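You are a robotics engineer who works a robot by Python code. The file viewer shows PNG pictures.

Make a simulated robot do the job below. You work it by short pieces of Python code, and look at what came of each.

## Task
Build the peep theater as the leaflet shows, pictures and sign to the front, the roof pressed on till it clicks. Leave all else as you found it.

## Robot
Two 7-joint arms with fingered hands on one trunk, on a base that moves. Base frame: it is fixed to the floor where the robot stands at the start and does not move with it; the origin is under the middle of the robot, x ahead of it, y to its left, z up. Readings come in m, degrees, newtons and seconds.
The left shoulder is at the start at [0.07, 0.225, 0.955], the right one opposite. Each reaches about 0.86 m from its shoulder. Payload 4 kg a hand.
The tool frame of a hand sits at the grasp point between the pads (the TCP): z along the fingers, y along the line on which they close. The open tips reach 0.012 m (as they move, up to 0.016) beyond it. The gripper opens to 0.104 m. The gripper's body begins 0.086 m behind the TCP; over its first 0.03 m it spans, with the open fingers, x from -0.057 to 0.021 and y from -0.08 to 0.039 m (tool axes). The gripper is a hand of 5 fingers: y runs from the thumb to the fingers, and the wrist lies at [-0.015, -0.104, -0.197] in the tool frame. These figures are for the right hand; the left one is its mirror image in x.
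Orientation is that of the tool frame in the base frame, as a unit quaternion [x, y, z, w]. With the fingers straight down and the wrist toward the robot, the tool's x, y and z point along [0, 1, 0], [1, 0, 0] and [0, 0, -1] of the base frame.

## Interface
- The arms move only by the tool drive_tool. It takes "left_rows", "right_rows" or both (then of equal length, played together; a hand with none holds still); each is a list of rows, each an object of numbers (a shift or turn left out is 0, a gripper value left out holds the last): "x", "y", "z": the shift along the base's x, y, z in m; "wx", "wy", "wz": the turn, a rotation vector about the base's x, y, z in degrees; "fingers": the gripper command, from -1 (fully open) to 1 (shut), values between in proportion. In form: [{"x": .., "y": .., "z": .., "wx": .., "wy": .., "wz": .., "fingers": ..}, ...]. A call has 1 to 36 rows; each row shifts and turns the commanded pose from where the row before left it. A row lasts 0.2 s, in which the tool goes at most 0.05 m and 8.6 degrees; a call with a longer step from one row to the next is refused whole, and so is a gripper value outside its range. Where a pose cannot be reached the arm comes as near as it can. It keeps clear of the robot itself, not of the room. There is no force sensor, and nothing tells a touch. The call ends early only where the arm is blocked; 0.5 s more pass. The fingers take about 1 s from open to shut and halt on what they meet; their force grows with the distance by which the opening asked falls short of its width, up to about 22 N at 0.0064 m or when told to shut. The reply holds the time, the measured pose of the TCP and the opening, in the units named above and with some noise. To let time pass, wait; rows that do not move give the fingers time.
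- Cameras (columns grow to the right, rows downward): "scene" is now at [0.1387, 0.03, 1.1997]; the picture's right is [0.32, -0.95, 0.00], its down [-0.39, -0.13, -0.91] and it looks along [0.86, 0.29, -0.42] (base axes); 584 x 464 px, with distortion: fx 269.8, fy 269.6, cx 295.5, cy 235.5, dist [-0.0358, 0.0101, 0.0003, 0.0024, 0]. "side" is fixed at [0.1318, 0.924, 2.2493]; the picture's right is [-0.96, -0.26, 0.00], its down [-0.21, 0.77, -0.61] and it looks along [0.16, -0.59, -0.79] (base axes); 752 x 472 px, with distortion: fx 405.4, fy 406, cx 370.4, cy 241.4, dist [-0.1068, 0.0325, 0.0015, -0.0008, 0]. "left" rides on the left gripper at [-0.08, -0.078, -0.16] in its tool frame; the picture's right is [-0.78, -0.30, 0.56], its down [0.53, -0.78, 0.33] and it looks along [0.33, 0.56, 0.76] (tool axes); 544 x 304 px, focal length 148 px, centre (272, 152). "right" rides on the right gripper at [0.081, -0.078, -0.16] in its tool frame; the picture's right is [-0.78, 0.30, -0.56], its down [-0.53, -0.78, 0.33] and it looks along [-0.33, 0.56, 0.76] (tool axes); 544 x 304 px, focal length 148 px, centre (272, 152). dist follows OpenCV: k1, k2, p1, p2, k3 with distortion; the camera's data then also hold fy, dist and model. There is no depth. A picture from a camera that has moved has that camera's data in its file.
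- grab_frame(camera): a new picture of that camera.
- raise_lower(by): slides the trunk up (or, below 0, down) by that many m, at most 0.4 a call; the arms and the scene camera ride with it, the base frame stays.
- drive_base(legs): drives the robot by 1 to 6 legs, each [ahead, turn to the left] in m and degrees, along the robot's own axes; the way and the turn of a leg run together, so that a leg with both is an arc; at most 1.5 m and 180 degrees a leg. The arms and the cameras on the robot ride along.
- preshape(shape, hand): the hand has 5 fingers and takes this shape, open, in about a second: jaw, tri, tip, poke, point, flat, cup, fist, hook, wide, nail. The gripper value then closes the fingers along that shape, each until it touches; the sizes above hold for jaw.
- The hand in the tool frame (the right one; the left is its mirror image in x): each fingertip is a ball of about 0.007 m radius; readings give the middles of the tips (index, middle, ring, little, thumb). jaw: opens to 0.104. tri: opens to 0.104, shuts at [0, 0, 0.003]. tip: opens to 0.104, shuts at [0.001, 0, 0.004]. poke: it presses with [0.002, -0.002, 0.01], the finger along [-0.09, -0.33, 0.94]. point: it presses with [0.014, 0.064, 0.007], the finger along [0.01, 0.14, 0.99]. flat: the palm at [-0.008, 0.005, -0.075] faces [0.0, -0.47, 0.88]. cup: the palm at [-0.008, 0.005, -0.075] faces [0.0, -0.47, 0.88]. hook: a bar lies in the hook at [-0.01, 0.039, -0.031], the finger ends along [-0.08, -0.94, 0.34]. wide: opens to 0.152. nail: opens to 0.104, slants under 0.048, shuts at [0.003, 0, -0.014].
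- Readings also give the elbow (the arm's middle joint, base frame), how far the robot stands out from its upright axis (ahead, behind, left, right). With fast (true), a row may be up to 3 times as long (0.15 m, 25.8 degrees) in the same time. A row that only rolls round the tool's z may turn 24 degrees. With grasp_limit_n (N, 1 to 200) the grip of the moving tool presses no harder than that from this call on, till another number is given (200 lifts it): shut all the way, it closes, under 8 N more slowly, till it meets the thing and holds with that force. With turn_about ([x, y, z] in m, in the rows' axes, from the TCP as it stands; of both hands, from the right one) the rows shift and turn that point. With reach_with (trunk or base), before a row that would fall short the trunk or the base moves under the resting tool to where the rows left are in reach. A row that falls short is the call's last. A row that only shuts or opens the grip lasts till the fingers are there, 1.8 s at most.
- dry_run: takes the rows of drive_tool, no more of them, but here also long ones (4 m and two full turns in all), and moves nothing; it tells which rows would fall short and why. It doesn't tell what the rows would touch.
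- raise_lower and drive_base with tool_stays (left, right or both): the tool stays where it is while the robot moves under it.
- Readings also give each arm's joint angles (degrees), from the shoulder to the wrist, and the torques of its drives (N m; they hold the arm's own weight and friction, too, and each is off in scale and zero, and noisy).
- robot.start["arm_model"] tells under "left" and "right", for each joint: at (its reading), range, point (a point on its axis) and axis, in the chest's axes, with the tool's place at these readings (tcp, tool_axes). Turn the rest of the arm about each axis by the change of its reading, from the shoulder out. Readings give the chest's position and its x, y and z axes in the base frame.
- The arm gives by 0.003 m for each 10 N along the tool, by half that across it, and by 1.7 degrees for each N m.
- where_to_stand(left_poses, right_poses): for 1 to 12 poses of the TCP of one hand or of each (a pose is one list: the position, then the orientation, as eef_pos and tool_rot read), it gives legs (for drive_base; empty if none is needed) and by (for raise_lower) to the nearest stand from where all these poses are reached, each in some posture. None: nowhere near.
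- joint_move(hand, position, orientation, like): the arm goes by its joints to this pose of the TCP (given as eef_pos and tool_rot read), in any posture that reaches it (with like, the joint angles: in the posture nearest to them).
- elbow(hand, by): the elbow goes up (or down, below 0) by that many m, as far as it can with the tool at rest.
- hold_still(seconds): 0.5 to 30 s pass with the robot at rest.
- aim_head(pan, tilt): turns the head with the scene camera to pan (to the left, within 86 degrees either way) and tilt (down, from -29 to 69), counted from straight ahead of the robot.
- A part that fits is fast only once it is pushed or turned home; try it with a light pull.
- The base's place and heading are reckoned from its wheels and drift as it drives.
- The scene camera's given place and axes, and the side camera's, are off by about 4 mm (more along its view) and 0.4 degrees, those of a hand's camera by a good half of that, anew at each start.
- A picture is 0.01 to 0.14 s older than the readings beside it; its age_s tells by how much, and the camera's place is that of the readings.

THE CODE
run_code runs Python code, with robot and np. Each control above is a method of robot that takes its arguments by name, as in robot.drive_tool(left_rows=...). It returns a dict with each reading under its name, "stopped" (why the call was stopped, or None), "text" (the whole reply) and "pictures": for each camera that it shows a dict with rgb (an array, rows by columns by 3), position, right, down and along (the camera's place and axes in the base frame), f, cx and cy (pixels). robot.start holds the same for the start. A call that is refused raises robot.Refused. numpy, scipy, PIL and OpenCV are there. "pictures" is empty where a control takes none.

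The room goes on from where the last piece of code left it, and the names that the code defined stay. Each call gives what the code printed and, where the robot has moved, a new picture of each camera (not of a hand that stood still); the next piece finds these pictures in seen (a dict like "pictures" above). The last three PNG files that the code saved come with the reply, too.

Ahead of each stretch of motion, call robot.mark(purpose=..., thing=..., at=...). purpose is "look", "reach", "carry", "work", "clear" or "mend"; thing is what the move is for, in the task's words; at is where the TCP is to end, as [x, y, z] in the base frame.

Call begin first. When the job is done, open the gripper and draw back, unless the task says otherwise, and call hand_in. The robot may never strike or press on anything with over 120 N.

Request:
begin()

```text
The code runs in /workdir/runs/start0.
time: 0.0
left_eef_pos: [0.5335, 0.2977, 0.9957]
left_tool_rot: [0.707, 0.707, 0.001, 0.0]
left_gripper_width: 0.1038
left_shape: jaw
left_fingertips: [[-0.0064, 0.0574, 0.0034], [0.0107, 0.0599, 0.004], [0.0275, 0.0608, -0.0002], [0.0431, 0.0568, -0.0185], [0.0002, -0.0596, 0.0024]]
left_joint angles: [83.6, 46.3, -32.7, 100.8, 63.6, -115.2, 33.8]
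left_joint torques: [19.67, 0.44, 4.61, 0.38, -0.44, 0.42, -0.12]
left_elbow: [0.3081, 0.4561, 0.9443]
right_eef_pos: [0.5634, -0.0961, 1.0345]
right_tool_rot: [0.707, 0.707, 0.0, 0.0]
right_gripper_width: 0.1036
right_shape: jaw
right_fingertips: [[0.0067, 0.0579, 0.0032], [-0.0117, 0.0597, 0.0047], [-0.0282, 0.0586, 0.0], [-0.044, 0.0575, -0.0193], [0.0, -0.0589, 0.002]]
right_joint angles: [99.2, 19.9, -50.1, 87.4, 59.6, -115.2, 51.2]
right_joint torques: [16.45, -0.64, 5.31, -0.35, -0.47, 0.46, -0.02]
right_elbow: [0.3787, -0.3203, 1.0199]
trunk travel left (down, up): [-0.45, 0.49]
robot x, y, heading: [0.0054, -0.0016, 0.1]
stands out: [0.64, 0.27, 0.537, 0.402]
chest position: [0.0005, 0.0003, 0.9558]
chest axes: [[1.0, 0.0, -0.0002], [0.0, 1.0, -0.0001], [0.0002, 0.0001, 1.0]]
head pan, tilt: [18.7, 24.6]
at 0 s; pictures: scene, right, left, side
```

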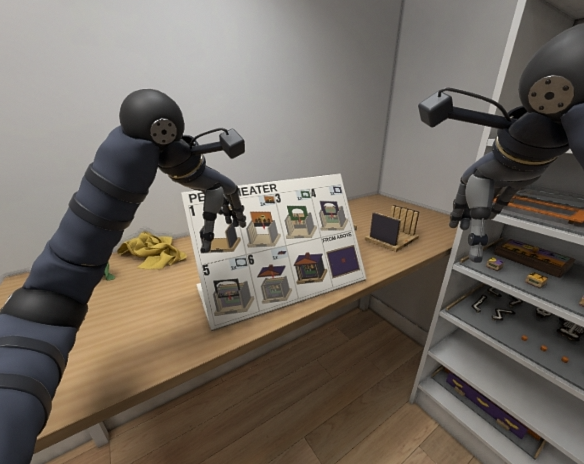

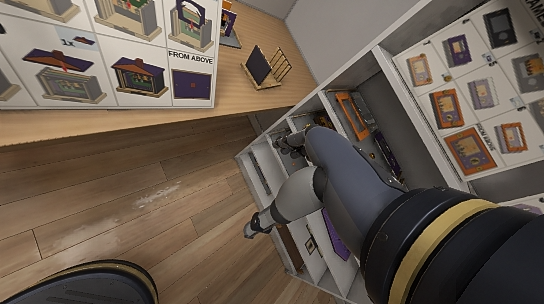

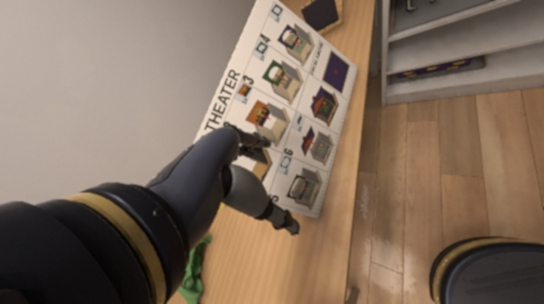

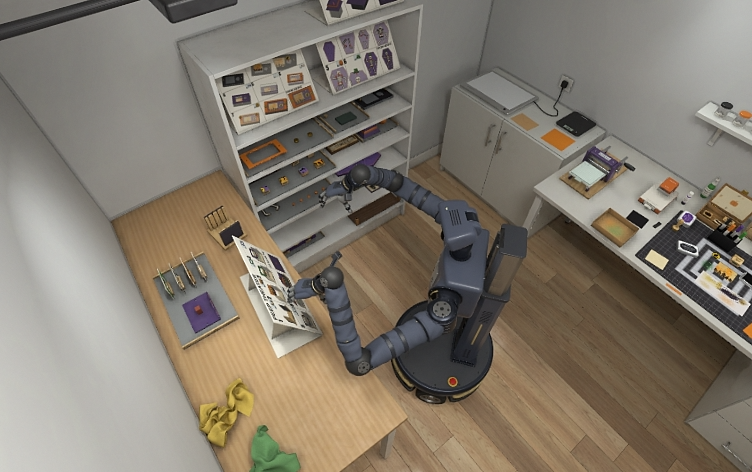

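```python
from PIL import Image
import cv2, json
print(robot.start.keys())
for k,v in robot.start.items():
    if k!='pictures' and k!='text': print(k, v)
for c,p in robot.start['pictures'].items():
    print(c,{k:v for k,v in p.items() if k!='rgb'})
def crop(p,box,s,name):
    im=Image.fromarray(p['rgb']).crop(box)
    im=im.resize((int(im.width*s),int(im.height*s)),Image.LANCZOS); im.save(name)
P=robot.start['pictures']
crop(P['scene'],(170,160,440,340),5,'a.png')
crop(P['side'],(130,180,340,380),6,'b.png')
crop(P['right'],(0,0,320,130),4.5,'c.png')
```

```text
dict_keys(['stopped', 'text', 'time', 'left_eef_pos', 'left_tool_rot', 'left_gripper_width', 'left_shape', 'left_fingertips', 'left_joint angles', 'left_joint torques', 'left_elbow', 'right_eef_pos', 'right_tool_rot', 'right_gripper_width', 'right_shape', 'right_fingertips', 'right_joint angles', 'right_joint torques', 'right_elbow', 'trunk travel left (down, up)', 'robot x, y, heading', 'stands out', 'chest position', 'chest axes', 'head pan, tilt', 'pictures', 'arm_model'])
stopped None
time 0.0
left_eef_pos [0.5335, 0.2977, 0.9957]
left_tool_rot [0.707, 0.707, 0.001, 0.0]
left_gripper_width 0.1038
left_shape jaw
left_fingertips [[-0.0064, 0.0574, 0.0034], [0.0107, 0.0599, 0.004], [0.0275, 0.0608, -0.0002], [0.0431, 0.0568, -0.0185], [0.0002, -0.0596, 0.0024]]
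left_joint angles [83.6, 46.3, -32.7, 100.8, 63.6, -115.2, 33.8]
left_joint torques [19.67, 0.44, 4.61, 0.38, -0.44, 0.42, -0.12]
left_elbow [0.3081, 0.4561, 0.9443]
right_eef_pos [0.5634, -0.0961, 1.0345]
right_tool_rot [0.707, 0.707, 0.0, 0.0]
right_gripper_width 0.1036
right_shape jaw
right_fingertips [[0.0067, 0.0579, 0.0032], [-0.0117, 0.0597, 0.0047], [-0.0282, 0.0586, 0.0], [-0.044, 0.0575, -0.0193], [0.0, -0.0589, 0.002]]
right_joint angles [99.2, 19.9, -50.1, 87.4, 59.6, -115.2, 51.2]
right_joint torques [16.45, -0.64, 5.31, -0.35, -0.47, 0.46, -0.02]
right_elbow [0.3787, -0.3203, 1.0199]
trunk travel left (down, up) [-0.45, 0.49]
robot x, y, heading [0.0054, -0.0016, 0.1]
stands out [0.64, 0.27, 0.537, 0.402]
chest position [0.0005, 0.0003, 0.9558]
chest axes [[1.0, 0.0, -0.0002], [0.0, 1.0, -0.0001], [0.0002, 0.0001, 1.0]]
head pan, tilt [18.7, 24.6]
arm_model {'left': {'at': [83.58, 46.31, -32.75, 100.84, 63.63, -115.17, 33.76], 'range': [[-66.0, 170.0], [-23.0, 147.0], [-147.0, 147.0], [2.0, 144.0], [-164.0, 164.0], [-115.0, 115.0], [-172.0, 172.0]], 'point': [[0.0698, 0.1549, 0.0001], [0.0698, 0.2249, 0.0001], [0.1378, 0.2965, -0.0075], [0.306, 0.456, -0.0095], [0.3555, 0.4189, 0.0706], [0.4282, 0.3129, 0.2376], [0.4613, 0.3129, 0.1937]], 'axis': [[0.0, -1.0, -0.0001], [0.1117, -0.0001, 0.9937], [-0.6864, -0.7231, 0.0771], [0.5439, -0.5809, -0.6056], [-0.3449, 0.5031, -0.7924], [-0.4438, -0.8313, -0.3346], [-0.6019, -0.0001, 0.7986]], 'slides': [False, False, False, False, False, False, False], 'tcp': [0.5327, 0.2979, 0.0404], 'tool_axes': [[0.0, 1.0, 0.0001], [1.0, 0.0, 0.0001], [0.0001, 0.0001, -1.0]]}, 'right': {'at': [99.23, 19.92, -50.13, 87.4, 59.61, -115.17, 51.19], 'range': [[-66.0, 170.0], [-23.0, 147.0], [-147.0, 147.0], [2.0, 144.0], [-164.0, 164.0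], [-115.0, 115.0], [-172.0, 172.0]], 'point': [[0.0698, -0.1551, 0.0001], [0.0698, -0.2251, 0.0001], [0.1617, -0.2588, 0.015], [0.3791, -0.3231, 0.0634], [0.4171, -0.2606, 0.1333], [0.4587, -0.112, 0.2769], [0.4918, -0.112, 0.233]], 'axis': [[0.0, -1.0, -0.0001], [0.1606, 0.0001, -0.987], [0.9279, -0.3408, 0.151], [-0.3389, -0.6028, 0.7223], [0.1972, 0.7052, 0.681], [0.6221, -0.6269, 0.469], [0.6019, -0.0001, -0.7986]], 'slides': [False, False, False, False, False, False, False], 'tcp': [0.5631, -0.097, 0.0797], 'tool_axes': [[0.0002, 1.0, 0.0], [1.0, -0.0002, 0.0001], [0.0001, 0.0, -1.0]]}}
scene {'position': array([0.1387, 0.03  , 1.1997]), 'right': array([ 0.3199, -0.9475,  0.    ]), 'down': array([-0.3949, -0.1333, -0.909 ]), 'along': array([ 0.8612,  0.2907, -0.4168]), 'f': 269.8, 'cx': 295.5, 'cy': 235.5, 'fy': 269.6, 'dist': array([-0.0358,  0.0101,  0.0003,  0.0024,  0.    ]), 'model': 'radial', 'age_s': 0.117}
right {'position': array([ 0.4863, -0.015 ,  1.1942]), 'right': array([ 0.296 , -0.7762,  0.5567]), 'down': array([-0.7774, -0.5344, -0.3318]), 'along': array([ 0.555 , -0.3346, -0.7615]), 'f': 148.2, 'cx': 272.0, 'cy': 152.0, 'age_s': 0.111}
left {'position': array([0.4547, 0.2189, 1.1535]), 'right': array([-0.2975, -0.7759, -0.5564]), 'down': array([-0.7765,  0.5357, -0.3317]), 'along': array([ 0.5554,  0.3334, -0.7618]), 'f': 148.2, 'cx': 272.0, 'cy': 152.0, 'age_s': 0.121}
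side {'position': array([0.1318, 0.924 , 2.2493]), 'right': array([-0.965 , -0.2623,  0.    ]), 'down': array([-0.2085,  0.7671, -0.6068]), 'along': array([ 0.1591, -0.5855, -0.7949]), 'f': 405.4, 'cx': 370.4, 'cy': 241.4, 'fy': 406.0, 'dist': array([-0.1068,  0.0325,  0.0015, -0.0008,  0.    ]), 'model': 'radial', 'age_s': 0.1}
at 0 s; pictures: a.png, b.png, c.png
```

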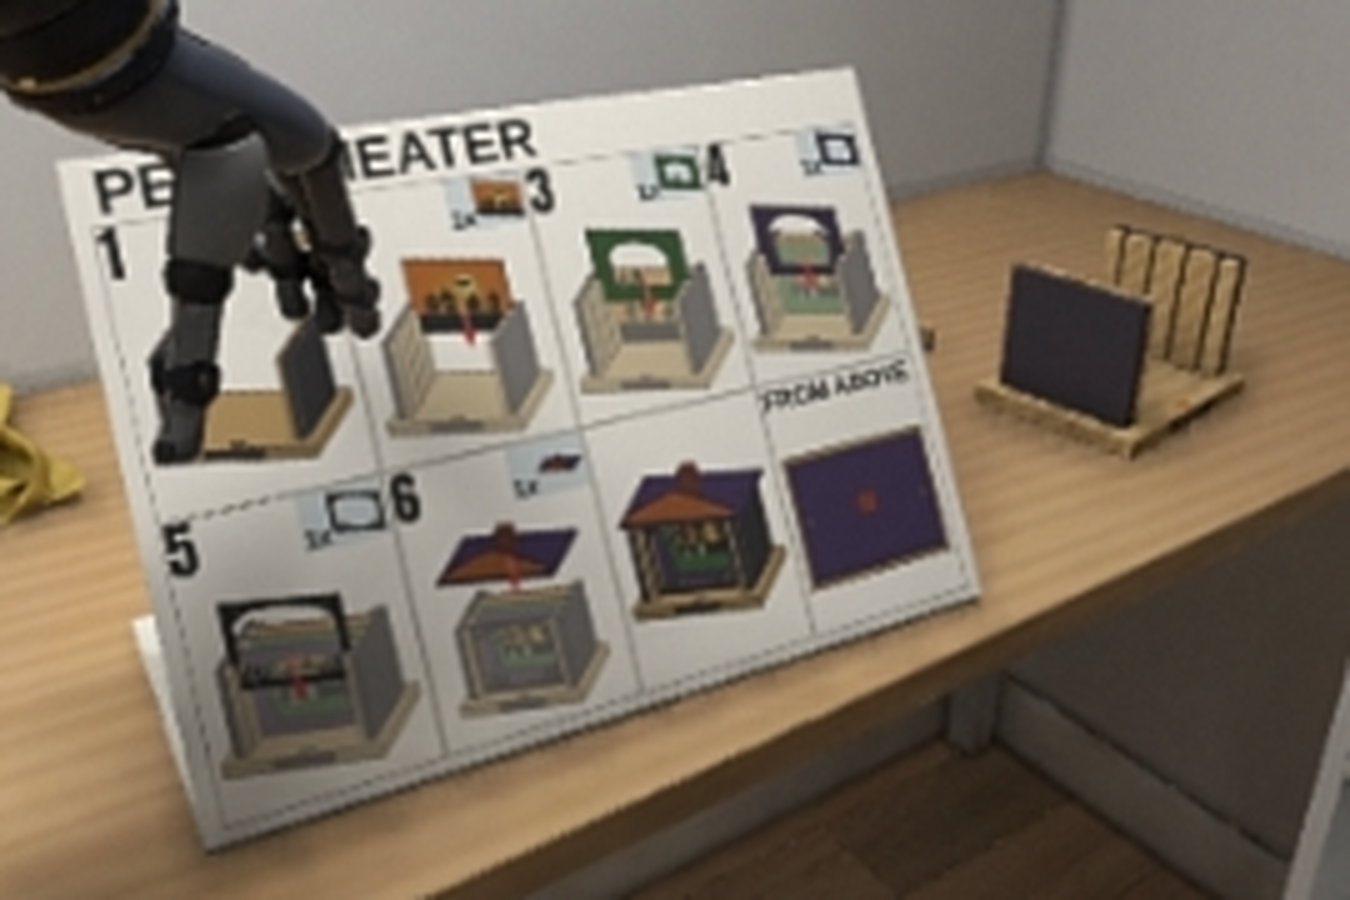

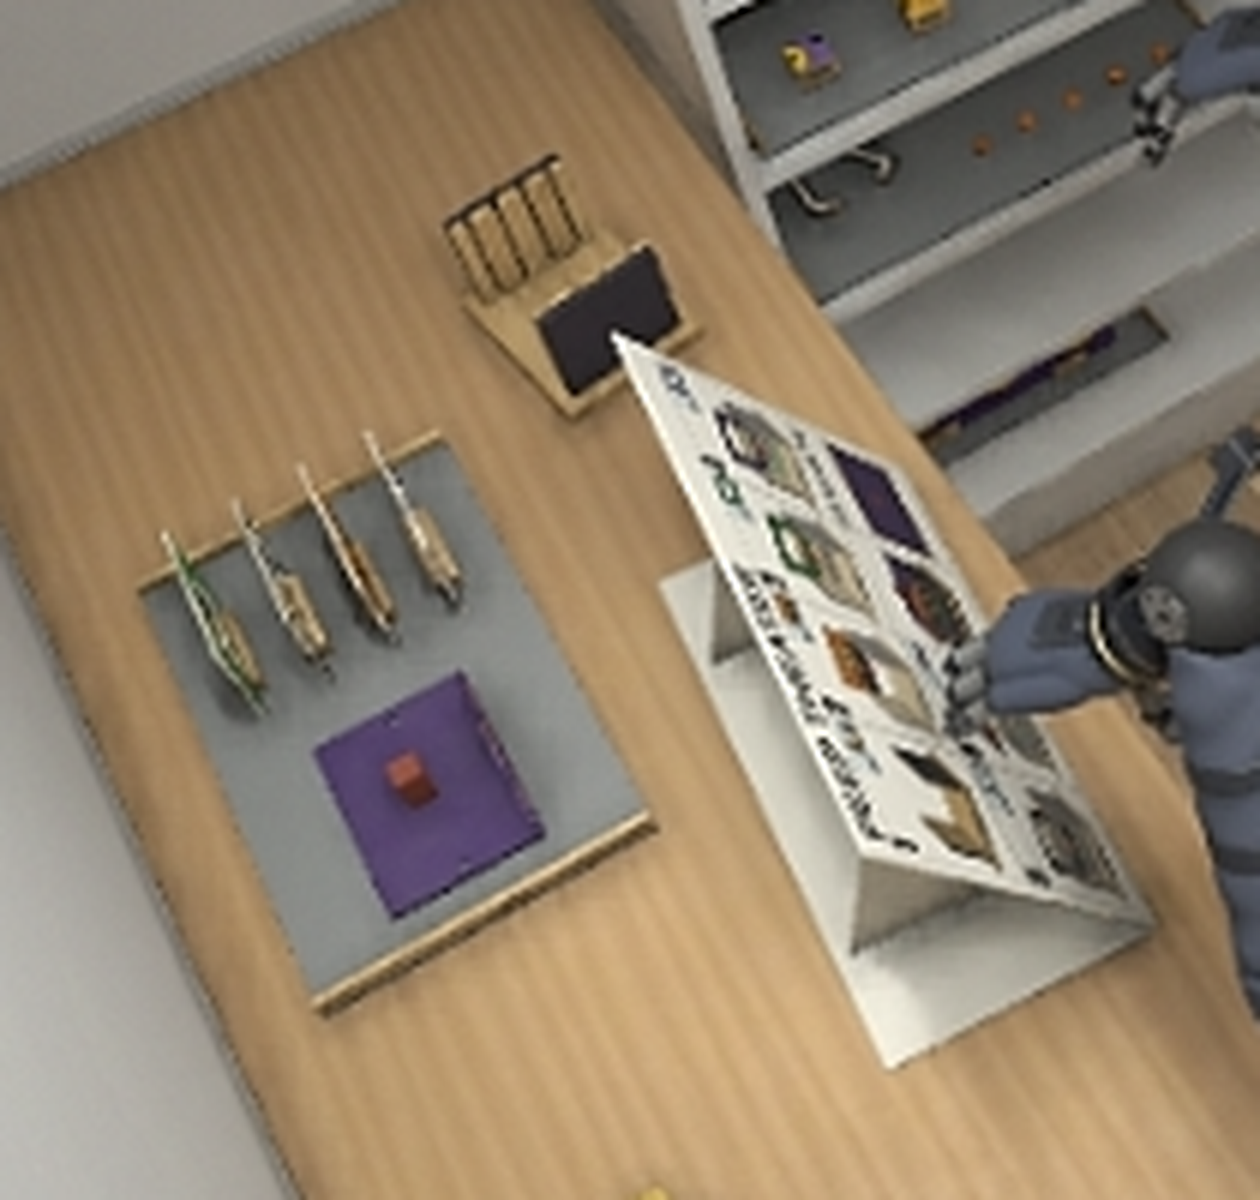

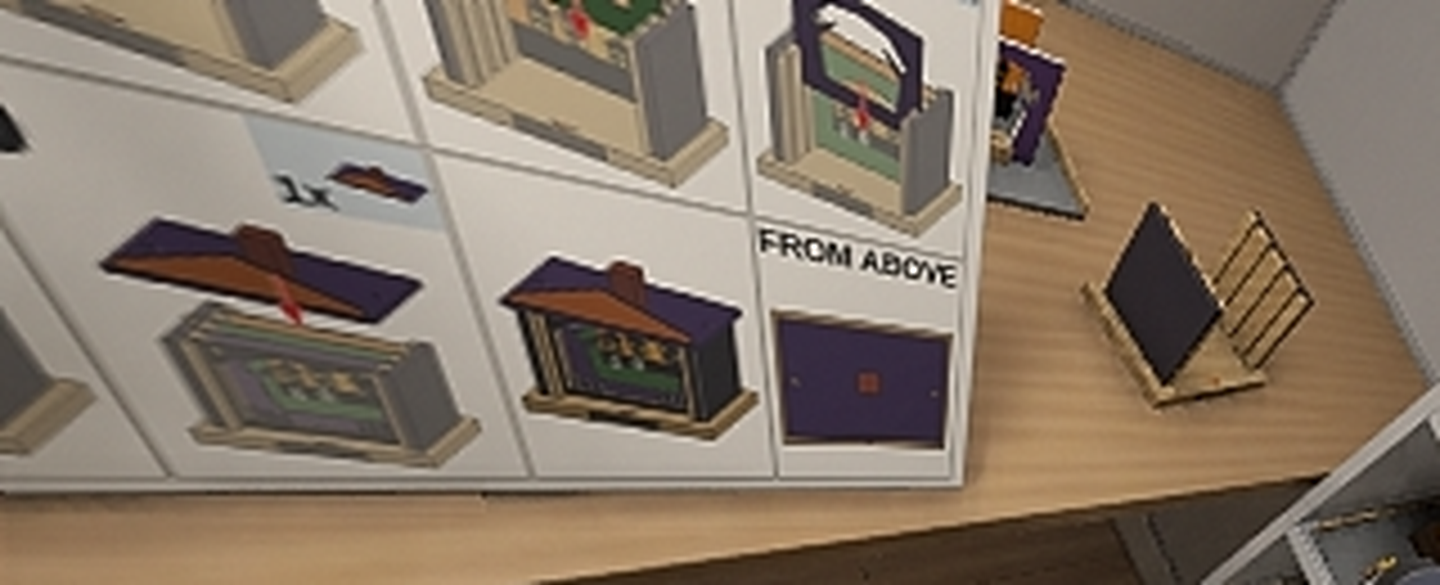

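```python
from scipy.spatial.transform import Rotation as Rot
from scipy.optimize import least_squares
np.set_printoptions(precision=4,suppress=True,linewidth=160)
def KD(p):
    K=np.array([[p['f'],0,p['cx']],[0,p.get('fy',p['f']),p['cy']],[0,0,1.]])
    return K,np.array(p.get('dist',np.zeros(5)),float)
def Rc(p):
    M=np.array([p['right'],p['down'],p['along']],float)
    u,s,vt=np.linalg.svd(M); return u@vt
def ray(p,uv):
    K,D=KD(p)
    n=cv2.undistortPoints(np.array([[uv]],float),K,D)[0,0]
    d=Rc(p).T@np.array([n[0],n[1],1.]); return np.array(p['position'],float),d/np.linalg.norm(d)
def proj(p,X):
    K,D=KD(p); X=np.atleast_2d(np.array(X,float))
    Xc=(X-p['position'])@Rc(p).T
    return cv2.projectPoints(Xc,np.zeros(3),np.zeros(3),K,D)[0][:,0]
def onz(p,uv,z):
    o,d=ray(p,uv); return o+d*(z-o[2])/d[2]
def tri(*a):
    A=np.zeros((3,3));b=np.zeros(3)
    rs=[ray(p,uv) for p,uv in a]
    for o,d in rs:
        M=np.eye(3)-np.outer(d,d);A+=M;b+=M@o
    X=np.linalg.solve(A,b)
    return X,[round(float(np.linalg.norm(np.cross(X-o,d))),4) for o,d in rs]
def avg(cam,n=8):
    ps=[]
    for i in range(n):
        r=robot.grab_frame(camera=cam)
        ps.append(r['pictures'][cam])
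    p=dict(ps[-1]); p['rgb']=np.clip(np.mean([q['rgb'].astype(float) for q in ps],0)+.5,0,255).astype(np.uint8)
    for k in ('position','right','down','along'): p[k]=np.mean([q[k] for q in ps],0)
    return p
def U(box,s): return lambda x,y:(box[0]+(x+.5)/s-.5,box[1]+(y+.5)/s-.5)
ua=U((170,160),5); ub=U((130,180),6); uc=U((0,0),4.5)
S=P['scene'];Sd=P['side'];Rr=P['right']
print('near wall top back',tri((S,ua(1015,265)),(Sd,ub(538,315)),(Rr,uc(1155,203))))
print('near wall top front',tri((S,ua(1150,300)),(Sd,ub(650,243)),(Rr,uc(1222,310))))
print('far wall top back',tri((S,ua(1113,228)),(Sd,ub(443,222)),(Rr,uc(1257,212))))
print('far wall top front',tri((S,ua(1245,258)),(Sd,ub(558,157)),(Rr,uc(1312,300))))
print('base near back',tri((S,ua(977,385)),(Sd,ub(570,410)),(Rr,uc(1085,287))))
print('base near front',tri((S,ua(1130,442)),(Sd,ub(703,325)),(Rr,uc(1157,398))))
print('leaf top right',tri((S,ua(853,68)),(Sd,ub(614,334))))
print('leaf top left',tri((S,ua(57,162)),(Sd,ub(862,848))))
print('leaf bot left',tri((S,ua(208,850)),(Sd,ub(1155,930))))
print('leaf bot right',tri((S,ua(982,597)),(Rr,uc(963,485))))
```

```text
near wall top back (array([1.0472, 0.0543, 0.8927]), [0.0068, 0.0059, 0.0016])
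near wall top front (array([ 0.999 , -0.0305,  0.8939]), [0.0046, 0.0039, 0.0013])
far wall top back (array([ 1.164 , -0.0094,  0.8898]), [0.0073, 0.0056, 0.0021])
far wall top front (array([ 1.1097, -0.0923,  0.8933]), [0.0045, 0.0028, 0.0037])
base near back (array([1.0406, 0.0705, 0.801 ]), [0.005, 0.0058, 0.0009])
base near front (array([ 0.9797, -0.0305,  0.8033]), [0.0047, 0.0038, 0.003])
leaf top right (array([0.8891, 0.151 , 1.0473]), [0.0022, 0.0022])
leaf top left (array([0.591 , 0.4391, 1.0475]), [0.0027, 0.0027])
leaf bot left (array([0.4865, 0.3342, 0.7869]), [0.0002, 0.0002])
leaf bot right (array([0.8086, 0.0473, 0.7714]), [0.0011, 0.0011])
at 0 s; pictures: none, as the robot has not moved
```

```python
Sd=avg('side',10); S0=avg('scene',10); R0=avg('right',8); L0=avg('left',8)
print(Sd['position'],S0['position'])
def ortho(p,z,x0,x1,y0,y1,res,name,grid=0.1):
    xs=np.arange(x1,x0,-res); ys=np.arange(y1,y0,-res)
    X,Y=np.meshgrid(xs,ys,indexing='ij')
    pts=np.stack([X.ravel(),Y.ravel(),np.full(X.size,z)],1)
    uv=proj(p,pts).reshape(*X.shape,2).astype(np.float32)
    im=cv2.remap(p['rgb'],uv[...,0],uv[...,1],cv2.INTER_CUBIC)
    im=np.ascontiguousarray(im)
    if grid:
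        for x in np.arange(np.ceil(x0/grid)*grid,x1,grid):
            r=int((x1-x)/res); cv2.line(im,(0,r),(im.shape[1],r),(0,255,255),1); cv2.putText(im,'%.2f'%x,(2,r-2),0,0.45,(255,0,0),1)
        for y in np.arange(np.ceil(y0/grid)*grid,y1,grid):
            c=int((y1-y)/res); cv2.line(im,(c,0),(c,im.shape[0]),(0,255,255),1); cv2.putText(im,'%.2f'%y,(c+2,12),0,0.45,(255,0,0),1)
    Image.fromarray(im).save(name); return im
ortho(Sd,0.785,-0.3,1.7,-1.0,1.1,0.002,'a.png',0.2)
ortho(Sd,0.0,-0.5,1.5,-1.2,0.9,0.002,'b.png',0.2)
crop(Sd,(170,0,430,300),4.5,'c.png')
```

```text
[0.1318 0.924  2.2493] [0.1387 0.03   1.1997]
at 0 s; pictures: a.png, b.png, c.png
```

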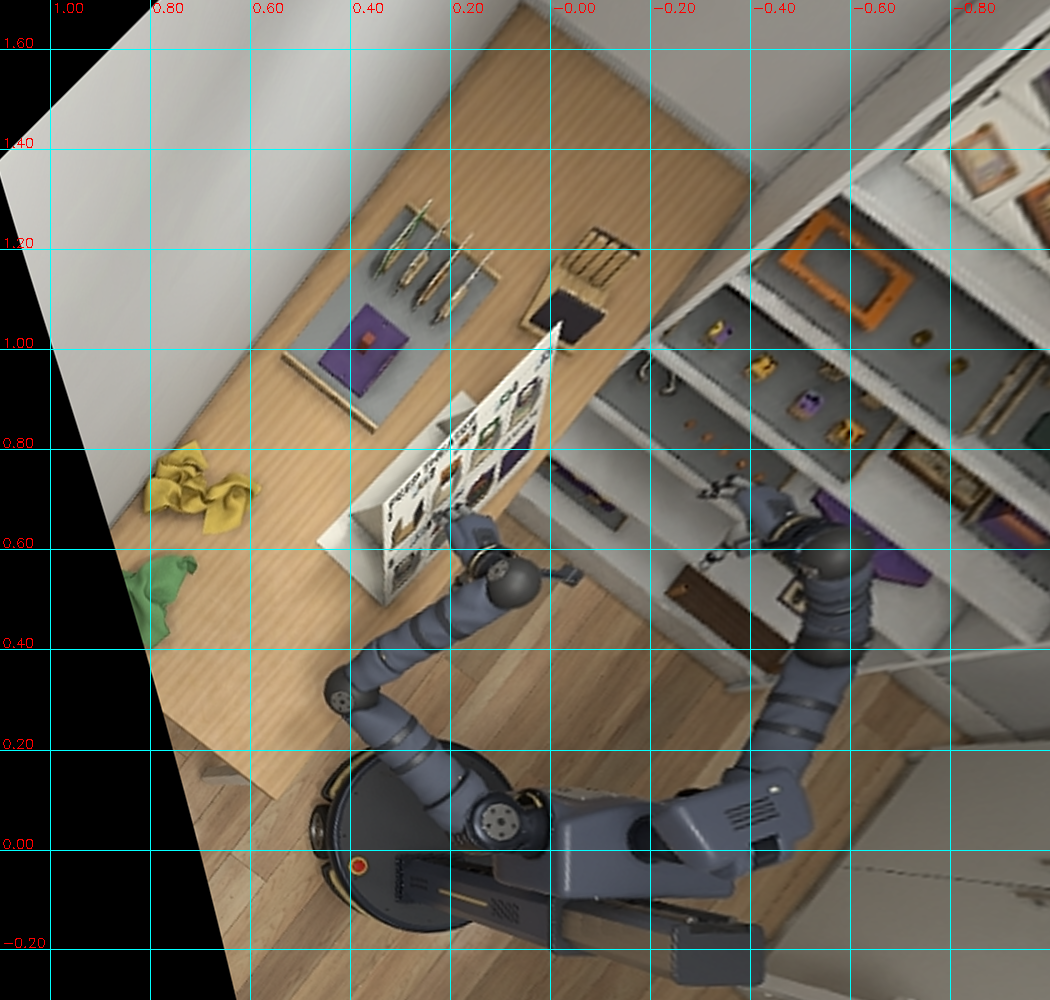

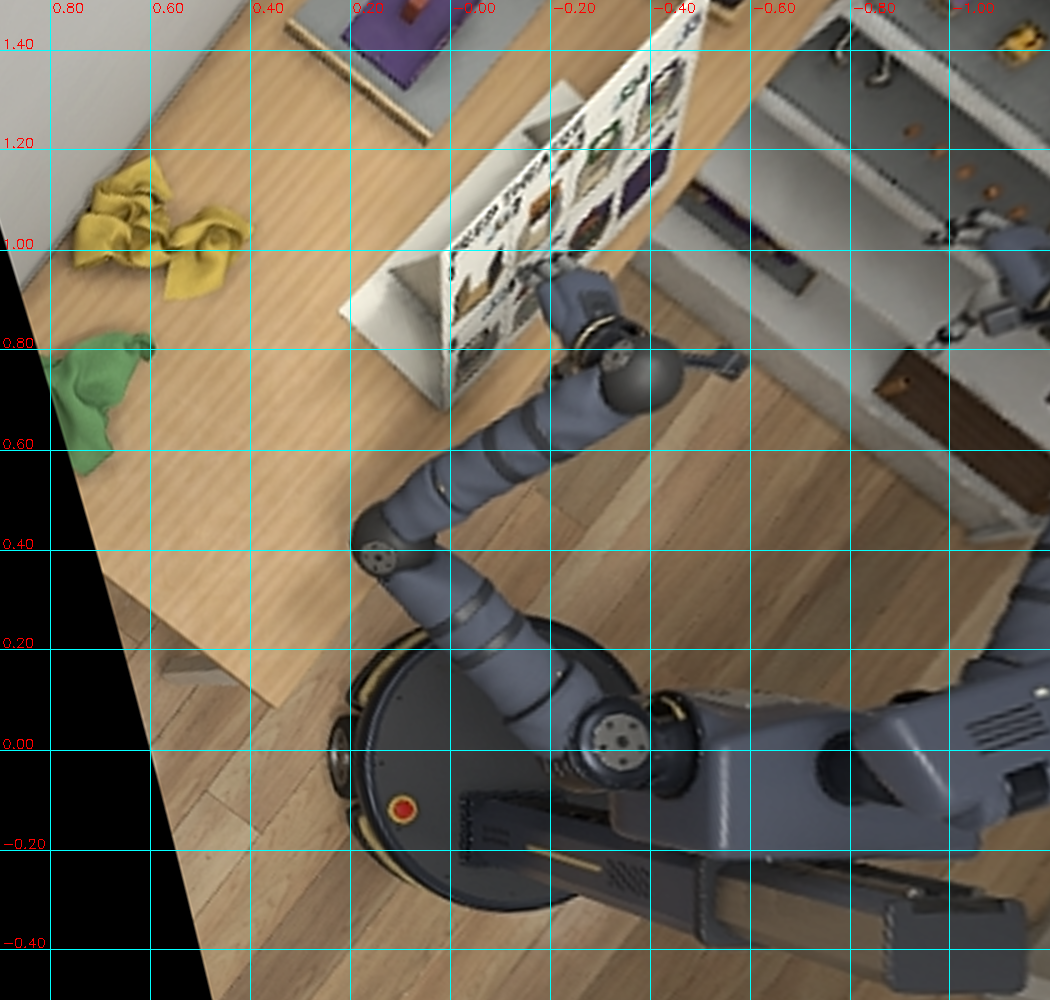

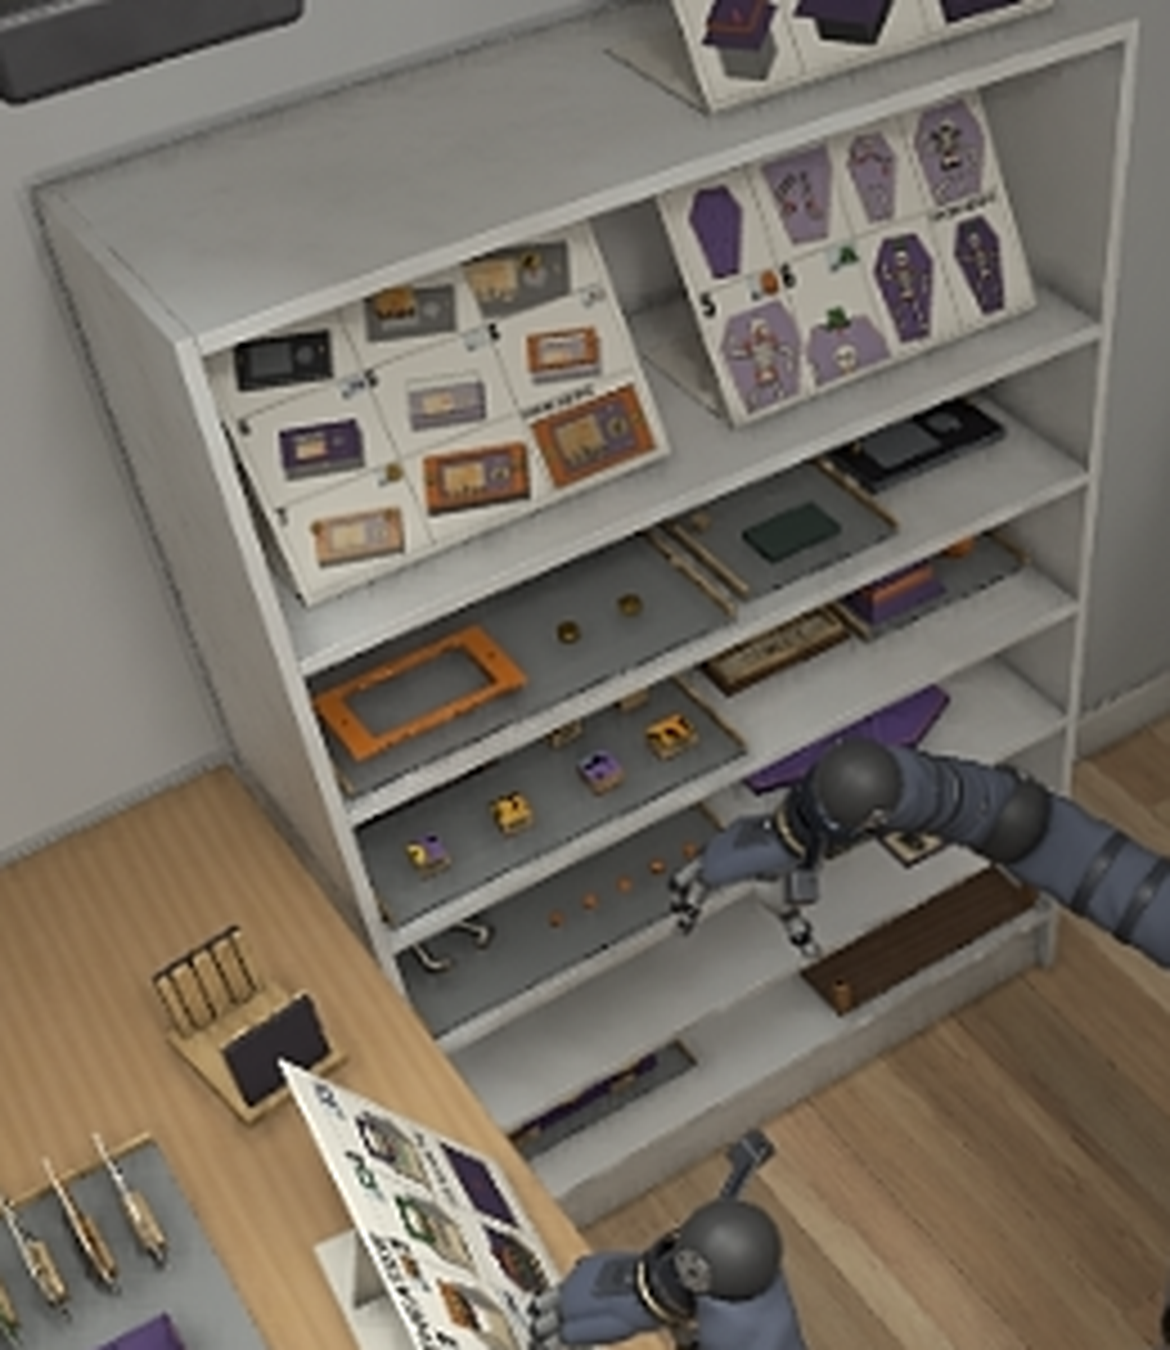

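```python
crop(S0,(340,130,584,464),3.5,'a.png')
crop(S0,(180,170,375,335),7,'b.png')
crop(L0,(190,0,390,230),5,'c.png')
uu=U((170,0),4.5)
print('shelf floor right',onz(Sd,uu(1050,965),0))
for z in (1.5,1.6,1.7): print(z,onz(Sd,uu(185,345),z),onz(Sd,uu(1135,22),z),onz(Sd,uu(30,188),z))
```

```text
shelf floor right [ 0.417  -1.0401  0.    ]
1.5 [ 1.021  -0.1902  1.5   ] [ 0.4097 -0.985   1.5   ] [ 1.3041 -0.4031  1.5   ]
1.6 [ 0.9023 -0.0415  1.6   ] [ 0.3726 -0.7302  1.6   ] [ 1.1476 -0.226   1.6   ]
1.7 [0.7836 0.1072 1.7   ] [ 0.3356 -0.4754  1.7   ] [ 0.9912 -0.0489  1.7   ]
at 0 s; pictures: a.png, b.png, c.png
```

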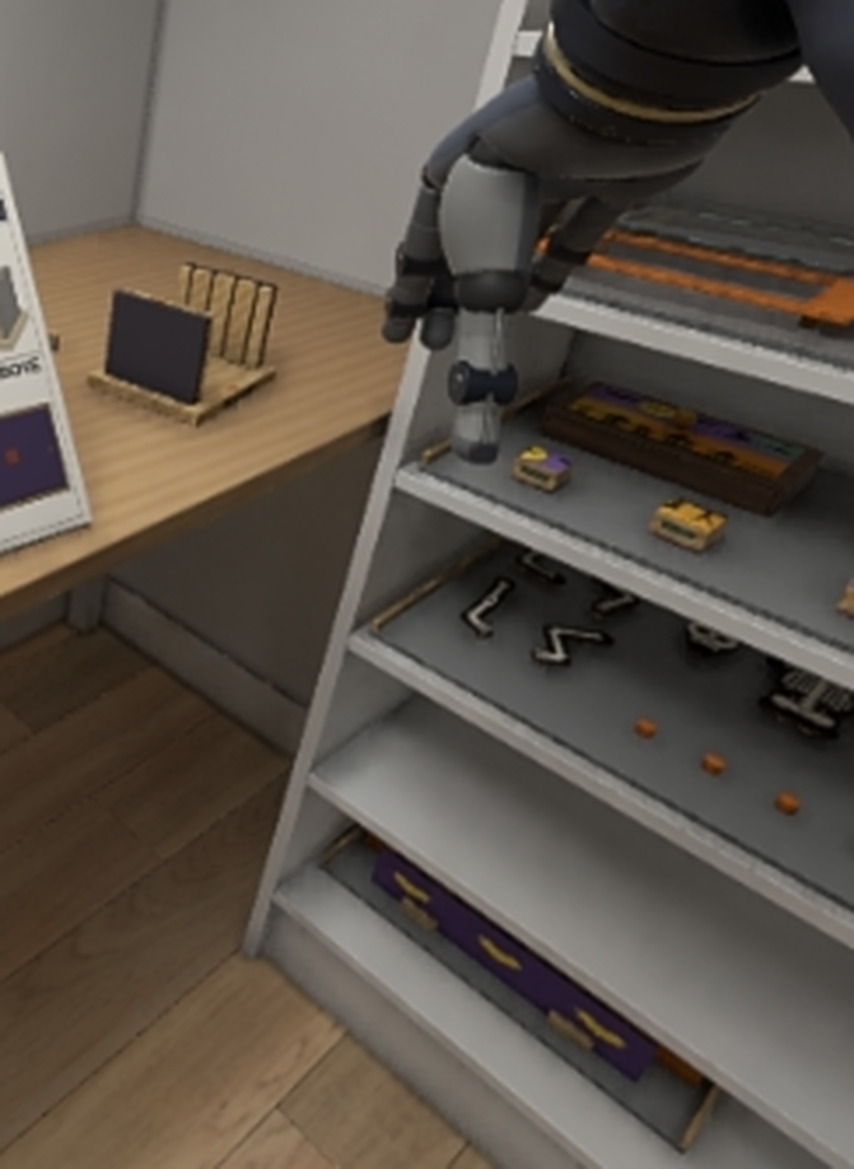

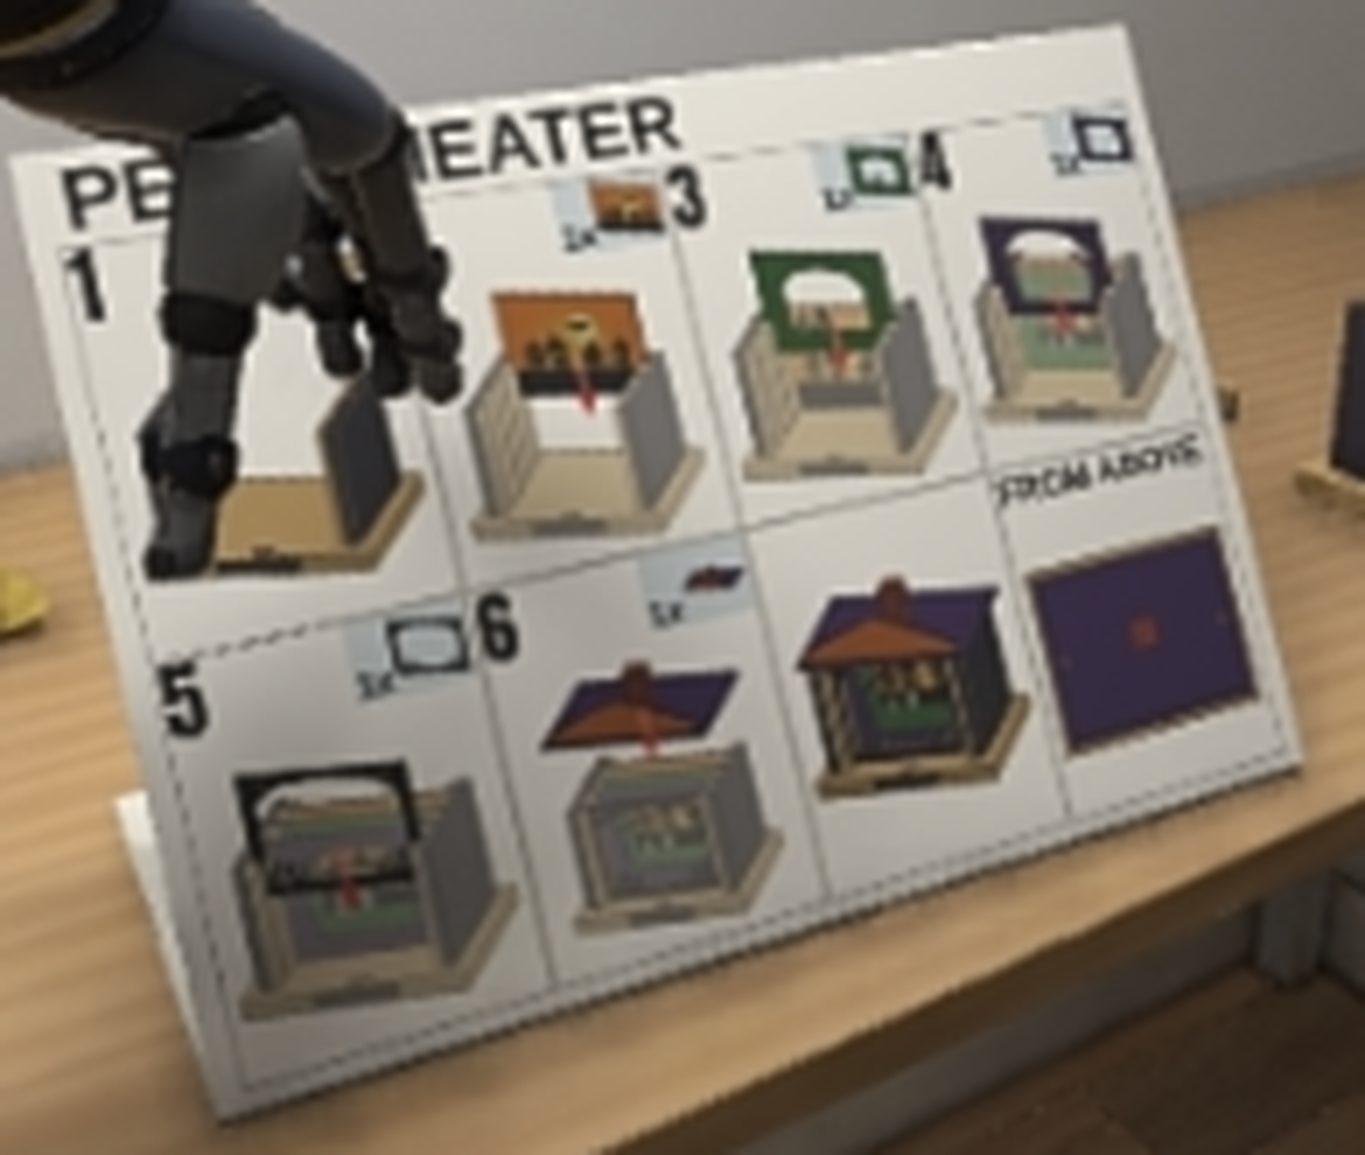

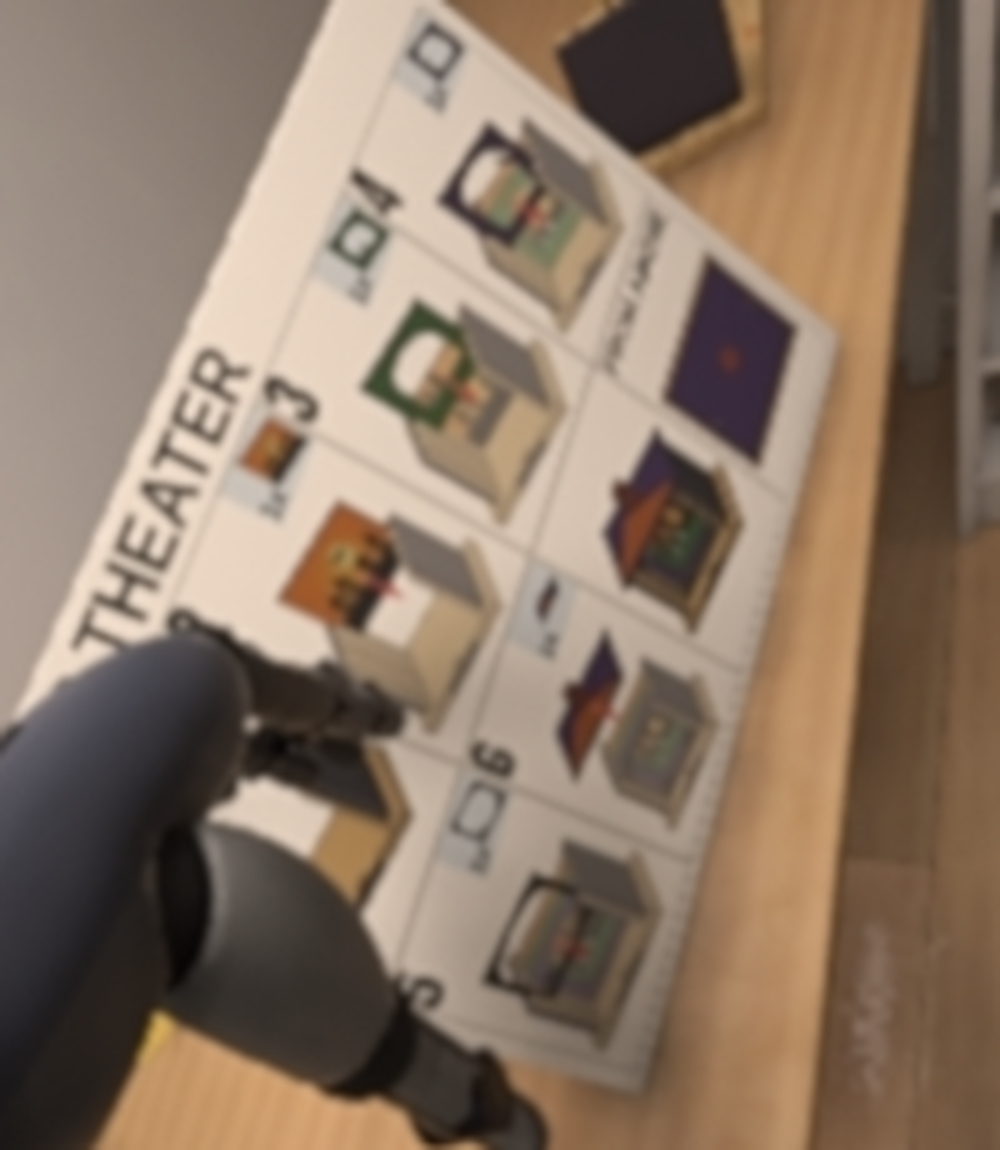

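```python
eu=np.array([np.cos(np.radians(-38)),np.sin(np.radians(-38)),0]); ev=np.array([-eu[1],eu[0],0]); ez=np.array([0,0,1.])
def uvz(X): X=np.array(X,float); X=np.r_[X,0][:3]; return np.array([X@eu,X@ev,X[2]])
def xyz(u,v,z): return u*eu+v*ev+z*ez
def sim(legs):
    x,y,h=0.005,-0.0016,0.; out=[]
    for a,t in legs:
        for i in range(20):
            h+=np.radians(t)/40; x+=a/20*np.cos(h); y+=a/20*np.sin(h); h+=np.radians(t)/40
            R2=np.array([[np.cos(h),-np.sin(h)],[np.sin(h),np.cos(h)]])
            out.append([uvz(np.array([x,y])+R2@np.array(q))[:2] for q in [(0,0),(0.379,-0.32),(0.63,-0.14),(0.6,0.33),(0.07,-0.225)]])
    o=np.array(out); print('end',x,y,np.degrees(h),'base uv',o[-1,0],'shoulder',o[-1,4],'max u elbow',o[:,1,0].max(),'hand',o[o[:,2,0].argmax(),2],'left v',o[:,3,1].max())
sim([[0.36,-5],[0.12,57]])
sim([[0.3,-10],[0.18,62]])
AM=robot.start['arm_model']
def fk(q,side='right'):
    m=AM[side]; T=np.eye(4); pts=[]
    for i in range(7):
        a=np.array(m['axis'][i]);a/=np.linalg.norm(a); p=np.array(m['point'][i])
        pts.append(T[:3,:3]@p+T[:3,3])
        R=Rot.from_rotvec(a*np.radians(q[i]-m['at'][i])).as_matrix()
        Ti=np.eye(4);Ti[:3,:3]=R;Ti[:3,3]=p-R@p; T=T@Ti
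    return T[:3,:3]@np.array(m['tcp'])+T[:3,3], T[:3,:3]@np.array(m['tool_axes']).T, np.array(pts)
def Rdown(head):
    h=np.radians(head); y=np.array([np.cos(h),np.sin(h),0]); z=np.array([0,0,-1.]); return np.stack([np.cross(y,z),y,z],1)
def ik(pos,R,chest,hd,q0,side='right',w=1e-4):
    Rb=Rot.from_euler('z',hd,degrees=True).as_matrix(); lo,hi=np.array(AM[side]['range']).T
    def f(q):
        p,r,_=fk(q,side); return np.r_[Rb@p+chest-pos,0.2*Rot.from_matrix(Rb@r@R.T).as_rotvec(),w*np.radians(q-q0)]
    s=least_squares(f,np.clip(q0,lo+.1,hi-.1),bounds=(lo,hi)); pts=fk(s.x,side)[2]@Rb.T+chest
    return s.x,np.linalg.norm(s.fun[:6]),pts
for cz in (1.2,1.28,1.36):
  ch=np.array([0.465,0.02,cz]); print(cz)
  for nm,t,h in [('frame',xyz(.86,.645,.88),58),('frame up',xyz(.86,.645,1.0),58),('green',xyz(.755,.98,.88),52),('green up',xyz(.755,.98,.98),52),('roof',xyz(.56,.907,.82),52)]:
    q,e,pts=ik(t,Rdown(h),ch,52,np.array([70,30,-50,80,60,-80,50.]))
    print(' ',nm,q.round(0),round(e,4),'elbow',uvz(pts[3]).round(2))
```

```text
end 0.47011935716950615 0.02860766515901976 52.00000000000001 base uv [0.3528 0.312 ] shoulder [0.5778 0.382 ] max u elbow 0.8133606683384799 hand [0.9025 0.4365] left v 0.947407252623145
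end 0.463464524492244 0.033698604868452095 51.99999999999997 base uv [0.3445 0.3119] shoulder [0.5695 0.3819] max u elbow 0.7946508665318706 hand [0.8782 0.3372] left v 0.9338005069049231
1.2
  frame [ 59. 111. -93. 116.  85. -19.   1.] 0.0 elbow [0.89 0.29 1.25]
  frame up [ 82. 119. -86. 121.  95. -48.  -5.] 0.0 elbow [0.88 0.23 1.22]
  green [ 56.  49. -54.  68.  58. -54.  15.] 0.0 elbow [0.82 0.57 1.08]
  green up [ 65.  51. -51.  73.  60. -67.  15.] 0.0 elbow [0.83 0.58 1.12]
  roof [ 48.  41. -63.  93.  31. -64.  52.] 0.0 elbow [0.78 0.57 1.03]
1.28
  frame [ 45. 101. -94. 109.  46.  -6.  38.] 0.0 elbow [0.91 0.34 1.31]
  frame up [ 69. 115. -93. 119.  89. -29.  -3.] 0.0 elbow [0.89 0.26 1.32]
  green [ 51.  45. -56.  59.  57. -44.  13.] 0.0 elbow [0.8  0.57 1.14]
  green up [ 58.  50. -53.  70.  58. -57.  15.] 0.0 elbow [0.82 0.57 1.17]
  roof [ 42.  37. -63.  83.  25. -54.  52.] 0.0 elbow [0.76 0.56 1.08]
1.36
  frame [ 31.  90. -90.  98. 128.   7. -43.] 0.0 elbow [0.91 0.38 1.34]
  frame up [ 35. 107. -82. 113.  67.  -7.  21.] 0.0 elbow [0.9  0.33 1.42]
  green [ 48.  37. -56.  44.  60. -34.   3.] 0.0 elbow [0.76 0.58 1.19]
  green up [ 53.  46. -56.  62.  57. -47.  14.] 0.0 elbow [0.8  0.57 1.22]
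  roof [ 38.  30. -65.  69.  20. -43.  54.] 0.0 elbow [0.73 0.56 1.13]
at 0 s; pictures: none, as the robot has not moved
```

```python
def show(r):
    print('stopped',r['stopped'],'t',r['time'])
    print('R pos',r['right_eef_pos'],'uvz',uvz(r['right_eef_pos']),'rot',r['right_tool_rot'],'w',r['right_gripper_width'])
    print('q',r['right_joint angles'],'elbow uvz',uvz(r['right_elbow']),'chest',r['chest position'],'base',r['robot x, y, heading'])
robot.mark(purpose='reach',thing='peep theater parts on the desk',at=[0.825,0.44,1.315])
r=robot.raise_lower(by=0.28); show(r)
r=robot.drive_base(legs=[[0.28,0],[0.14,52]]); show(r)
r=robot.aim_head(pan=-45,tilt=48); show(r)
print(r['text'])
```

```text
stopped None t 4.1
R pos [0.5636, -0.0978, 1.3139] uvz [0.5043 0.2699 1.3139] rot [0.707, 0.707, 0.0, 0.0] w 0.1036
q [99.4, 19.8, -49.9, 87.2, 59.5, -115.4, 51.1] elbow uvz [ 0.497  -0.0209  1.2963] chest [0.0004, 0.0005, 1.2327] base [0.0054, -0.0016, 0.1]
stopped None t 8.8
R pos [0.8267, 0.4332, 1.3146] uvz [0.3847 0.8503 1.3146] rot [0.335, 0.942, 0.0, 0.0] w 0.1036
q [99.3, 19.8, -49.9, 87.1, 59.5, -115.3, 51.0] elbow uvz [0.6052 0.6595 1.2963] chest [0.3934, 0.0583, 1.2342] base [0.3929, 0.0562, 50.6]
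stopped None t 10.6
R pos [0.8268, 0.4328, 1.3147] uvz [0.3851 0.8501 1.3147] rot [0.335, 0.942, 0.0, 0.0] w 0.1036
q [99.3, 19.7, -49.9, 87.1, 59.5, -115.3, 51.0] elbow uvz [0.6052 0.6595 1.2963] chest [0.3935, 0.0578, 1.2343] base [0.3929, 0.0562, 50.6]
time: 10.6
left_eef_pos: [0.4995, 0.6578, 1.2756]
left_tool_rot: [0.335, 0.942, 0.0, 0.0]
left_gripper_width: 0.1038
left_shape: jaw
left_fingertips: [[-0.0064, 0.0574, 0.0034], [0.0107, 0.0599, 0.004], [0.0275, 0.0608, -0.0002], [0.0431, 0.0568, -0.0185], [0.0002, -0.0596, 0.0024]]
left_joint angles: [84.0, 46.3, -32.9, 100.7, 63.8, -115.3, 33.8]
left_joint torques: [19.59, 0.2, 4.28, 0.59, -0.43, 0.41, -0.1]
left_elbow: [0.2353, 0.5848, 1.2242]
right_eef_pos: [0.8268, 0.4328, 1.3147]
right_tool_rot: [0.335, 0.942, 0.0, 0.0]
right_gripper_width: 0.1036
right_shape: jaw
right_fingertips: [[0.0067, 0.0579, 0.0032], [-0.0117, 0.0597, 0.0047], [-0.0282, 0.0586, 0.0], [-0.044, 0.0575, -0.0193], [0.0, -0.0589, 0.002]]
right_joint angles: [99.3, 19.7, -49.9, 87.1, 59.5, -115.3, 51.0]
right_joint torques: [16.42, -0.14, 5.69, -0.31, -0.47, 0.44, 0.0]
right_elbow: [0.883, 0.1471, 1.2963]
trunk travel left (down, up): [-0.728, 0.212]
robot x, y, heading: [0.3929, 0.0562, 50.6]
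stands out: [0.64, 0.27, 0.537, 0.401]
chest position: [0.3935, 0.0578, 1.2343]
chest axes: [[0.6323, 0.7747, -0.0002], [-0.7747, 0.6323, -0.0001], [0.0, 0.0002, 1.0]]
head pan, tilt: [-44.9, 48.1]
at 11 s; pictures: scene, right, left, side
```

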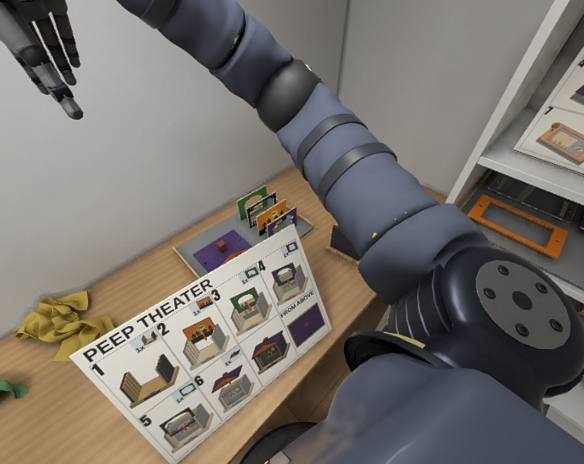

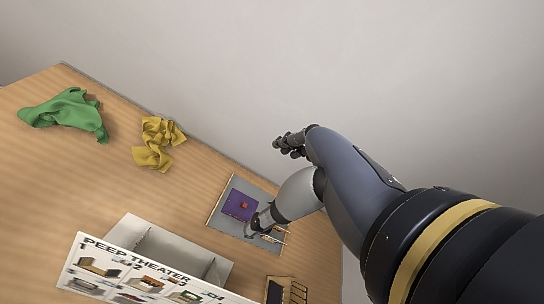

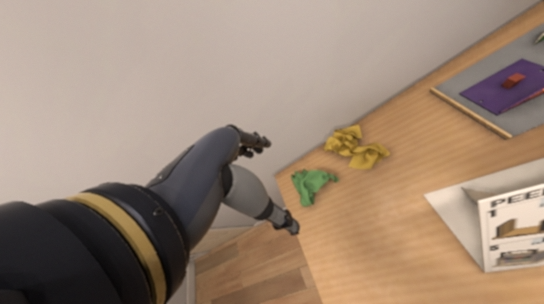

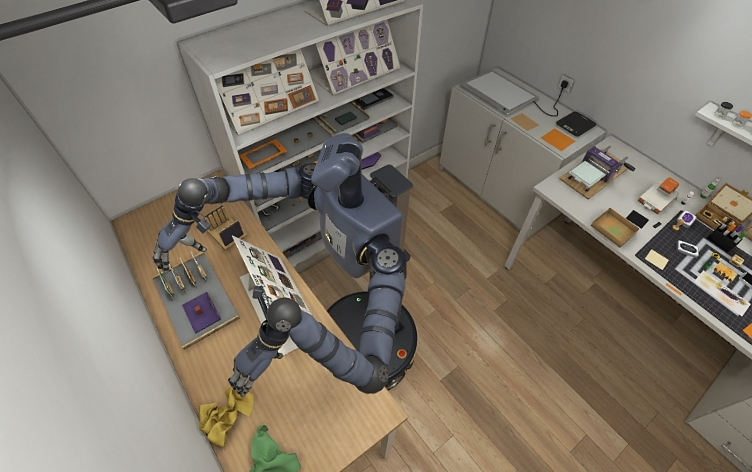

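```python
S1=avg('scene',10); R1=avg('right',10); L1=avg('left',6); Sd1=avg('side',8)
print({k:v for k,v in S1.items() if k!='rgb'})
crop(S1,(165,175,325,285),8,'a.png')
crop(S1,(65,220,340,464),5,'b.png')
crop(R1,(195,160,335,304),8,'c.png')
```

```text
{'position': array([0.5045, 0.1049, 1.4418]), 'right': array([ 0.1017, -0.9948,  0.0002]), 'down': array([-0.7401, -0.0758, -0.6682]), 'along': array([ 0.6648,  0.0678, -0.7439]), 'f': 269.8, 'cx': 295.5, 'cy': 235.5, 'fy': 269.6, 'dist': array([-0.0358,  0.0101,  0.0003,  0.0024,  0.    ]), 'model': 'radial', 'age_s': 0.124}
at 11 s; pictures: a.png, b.png, c.png
```

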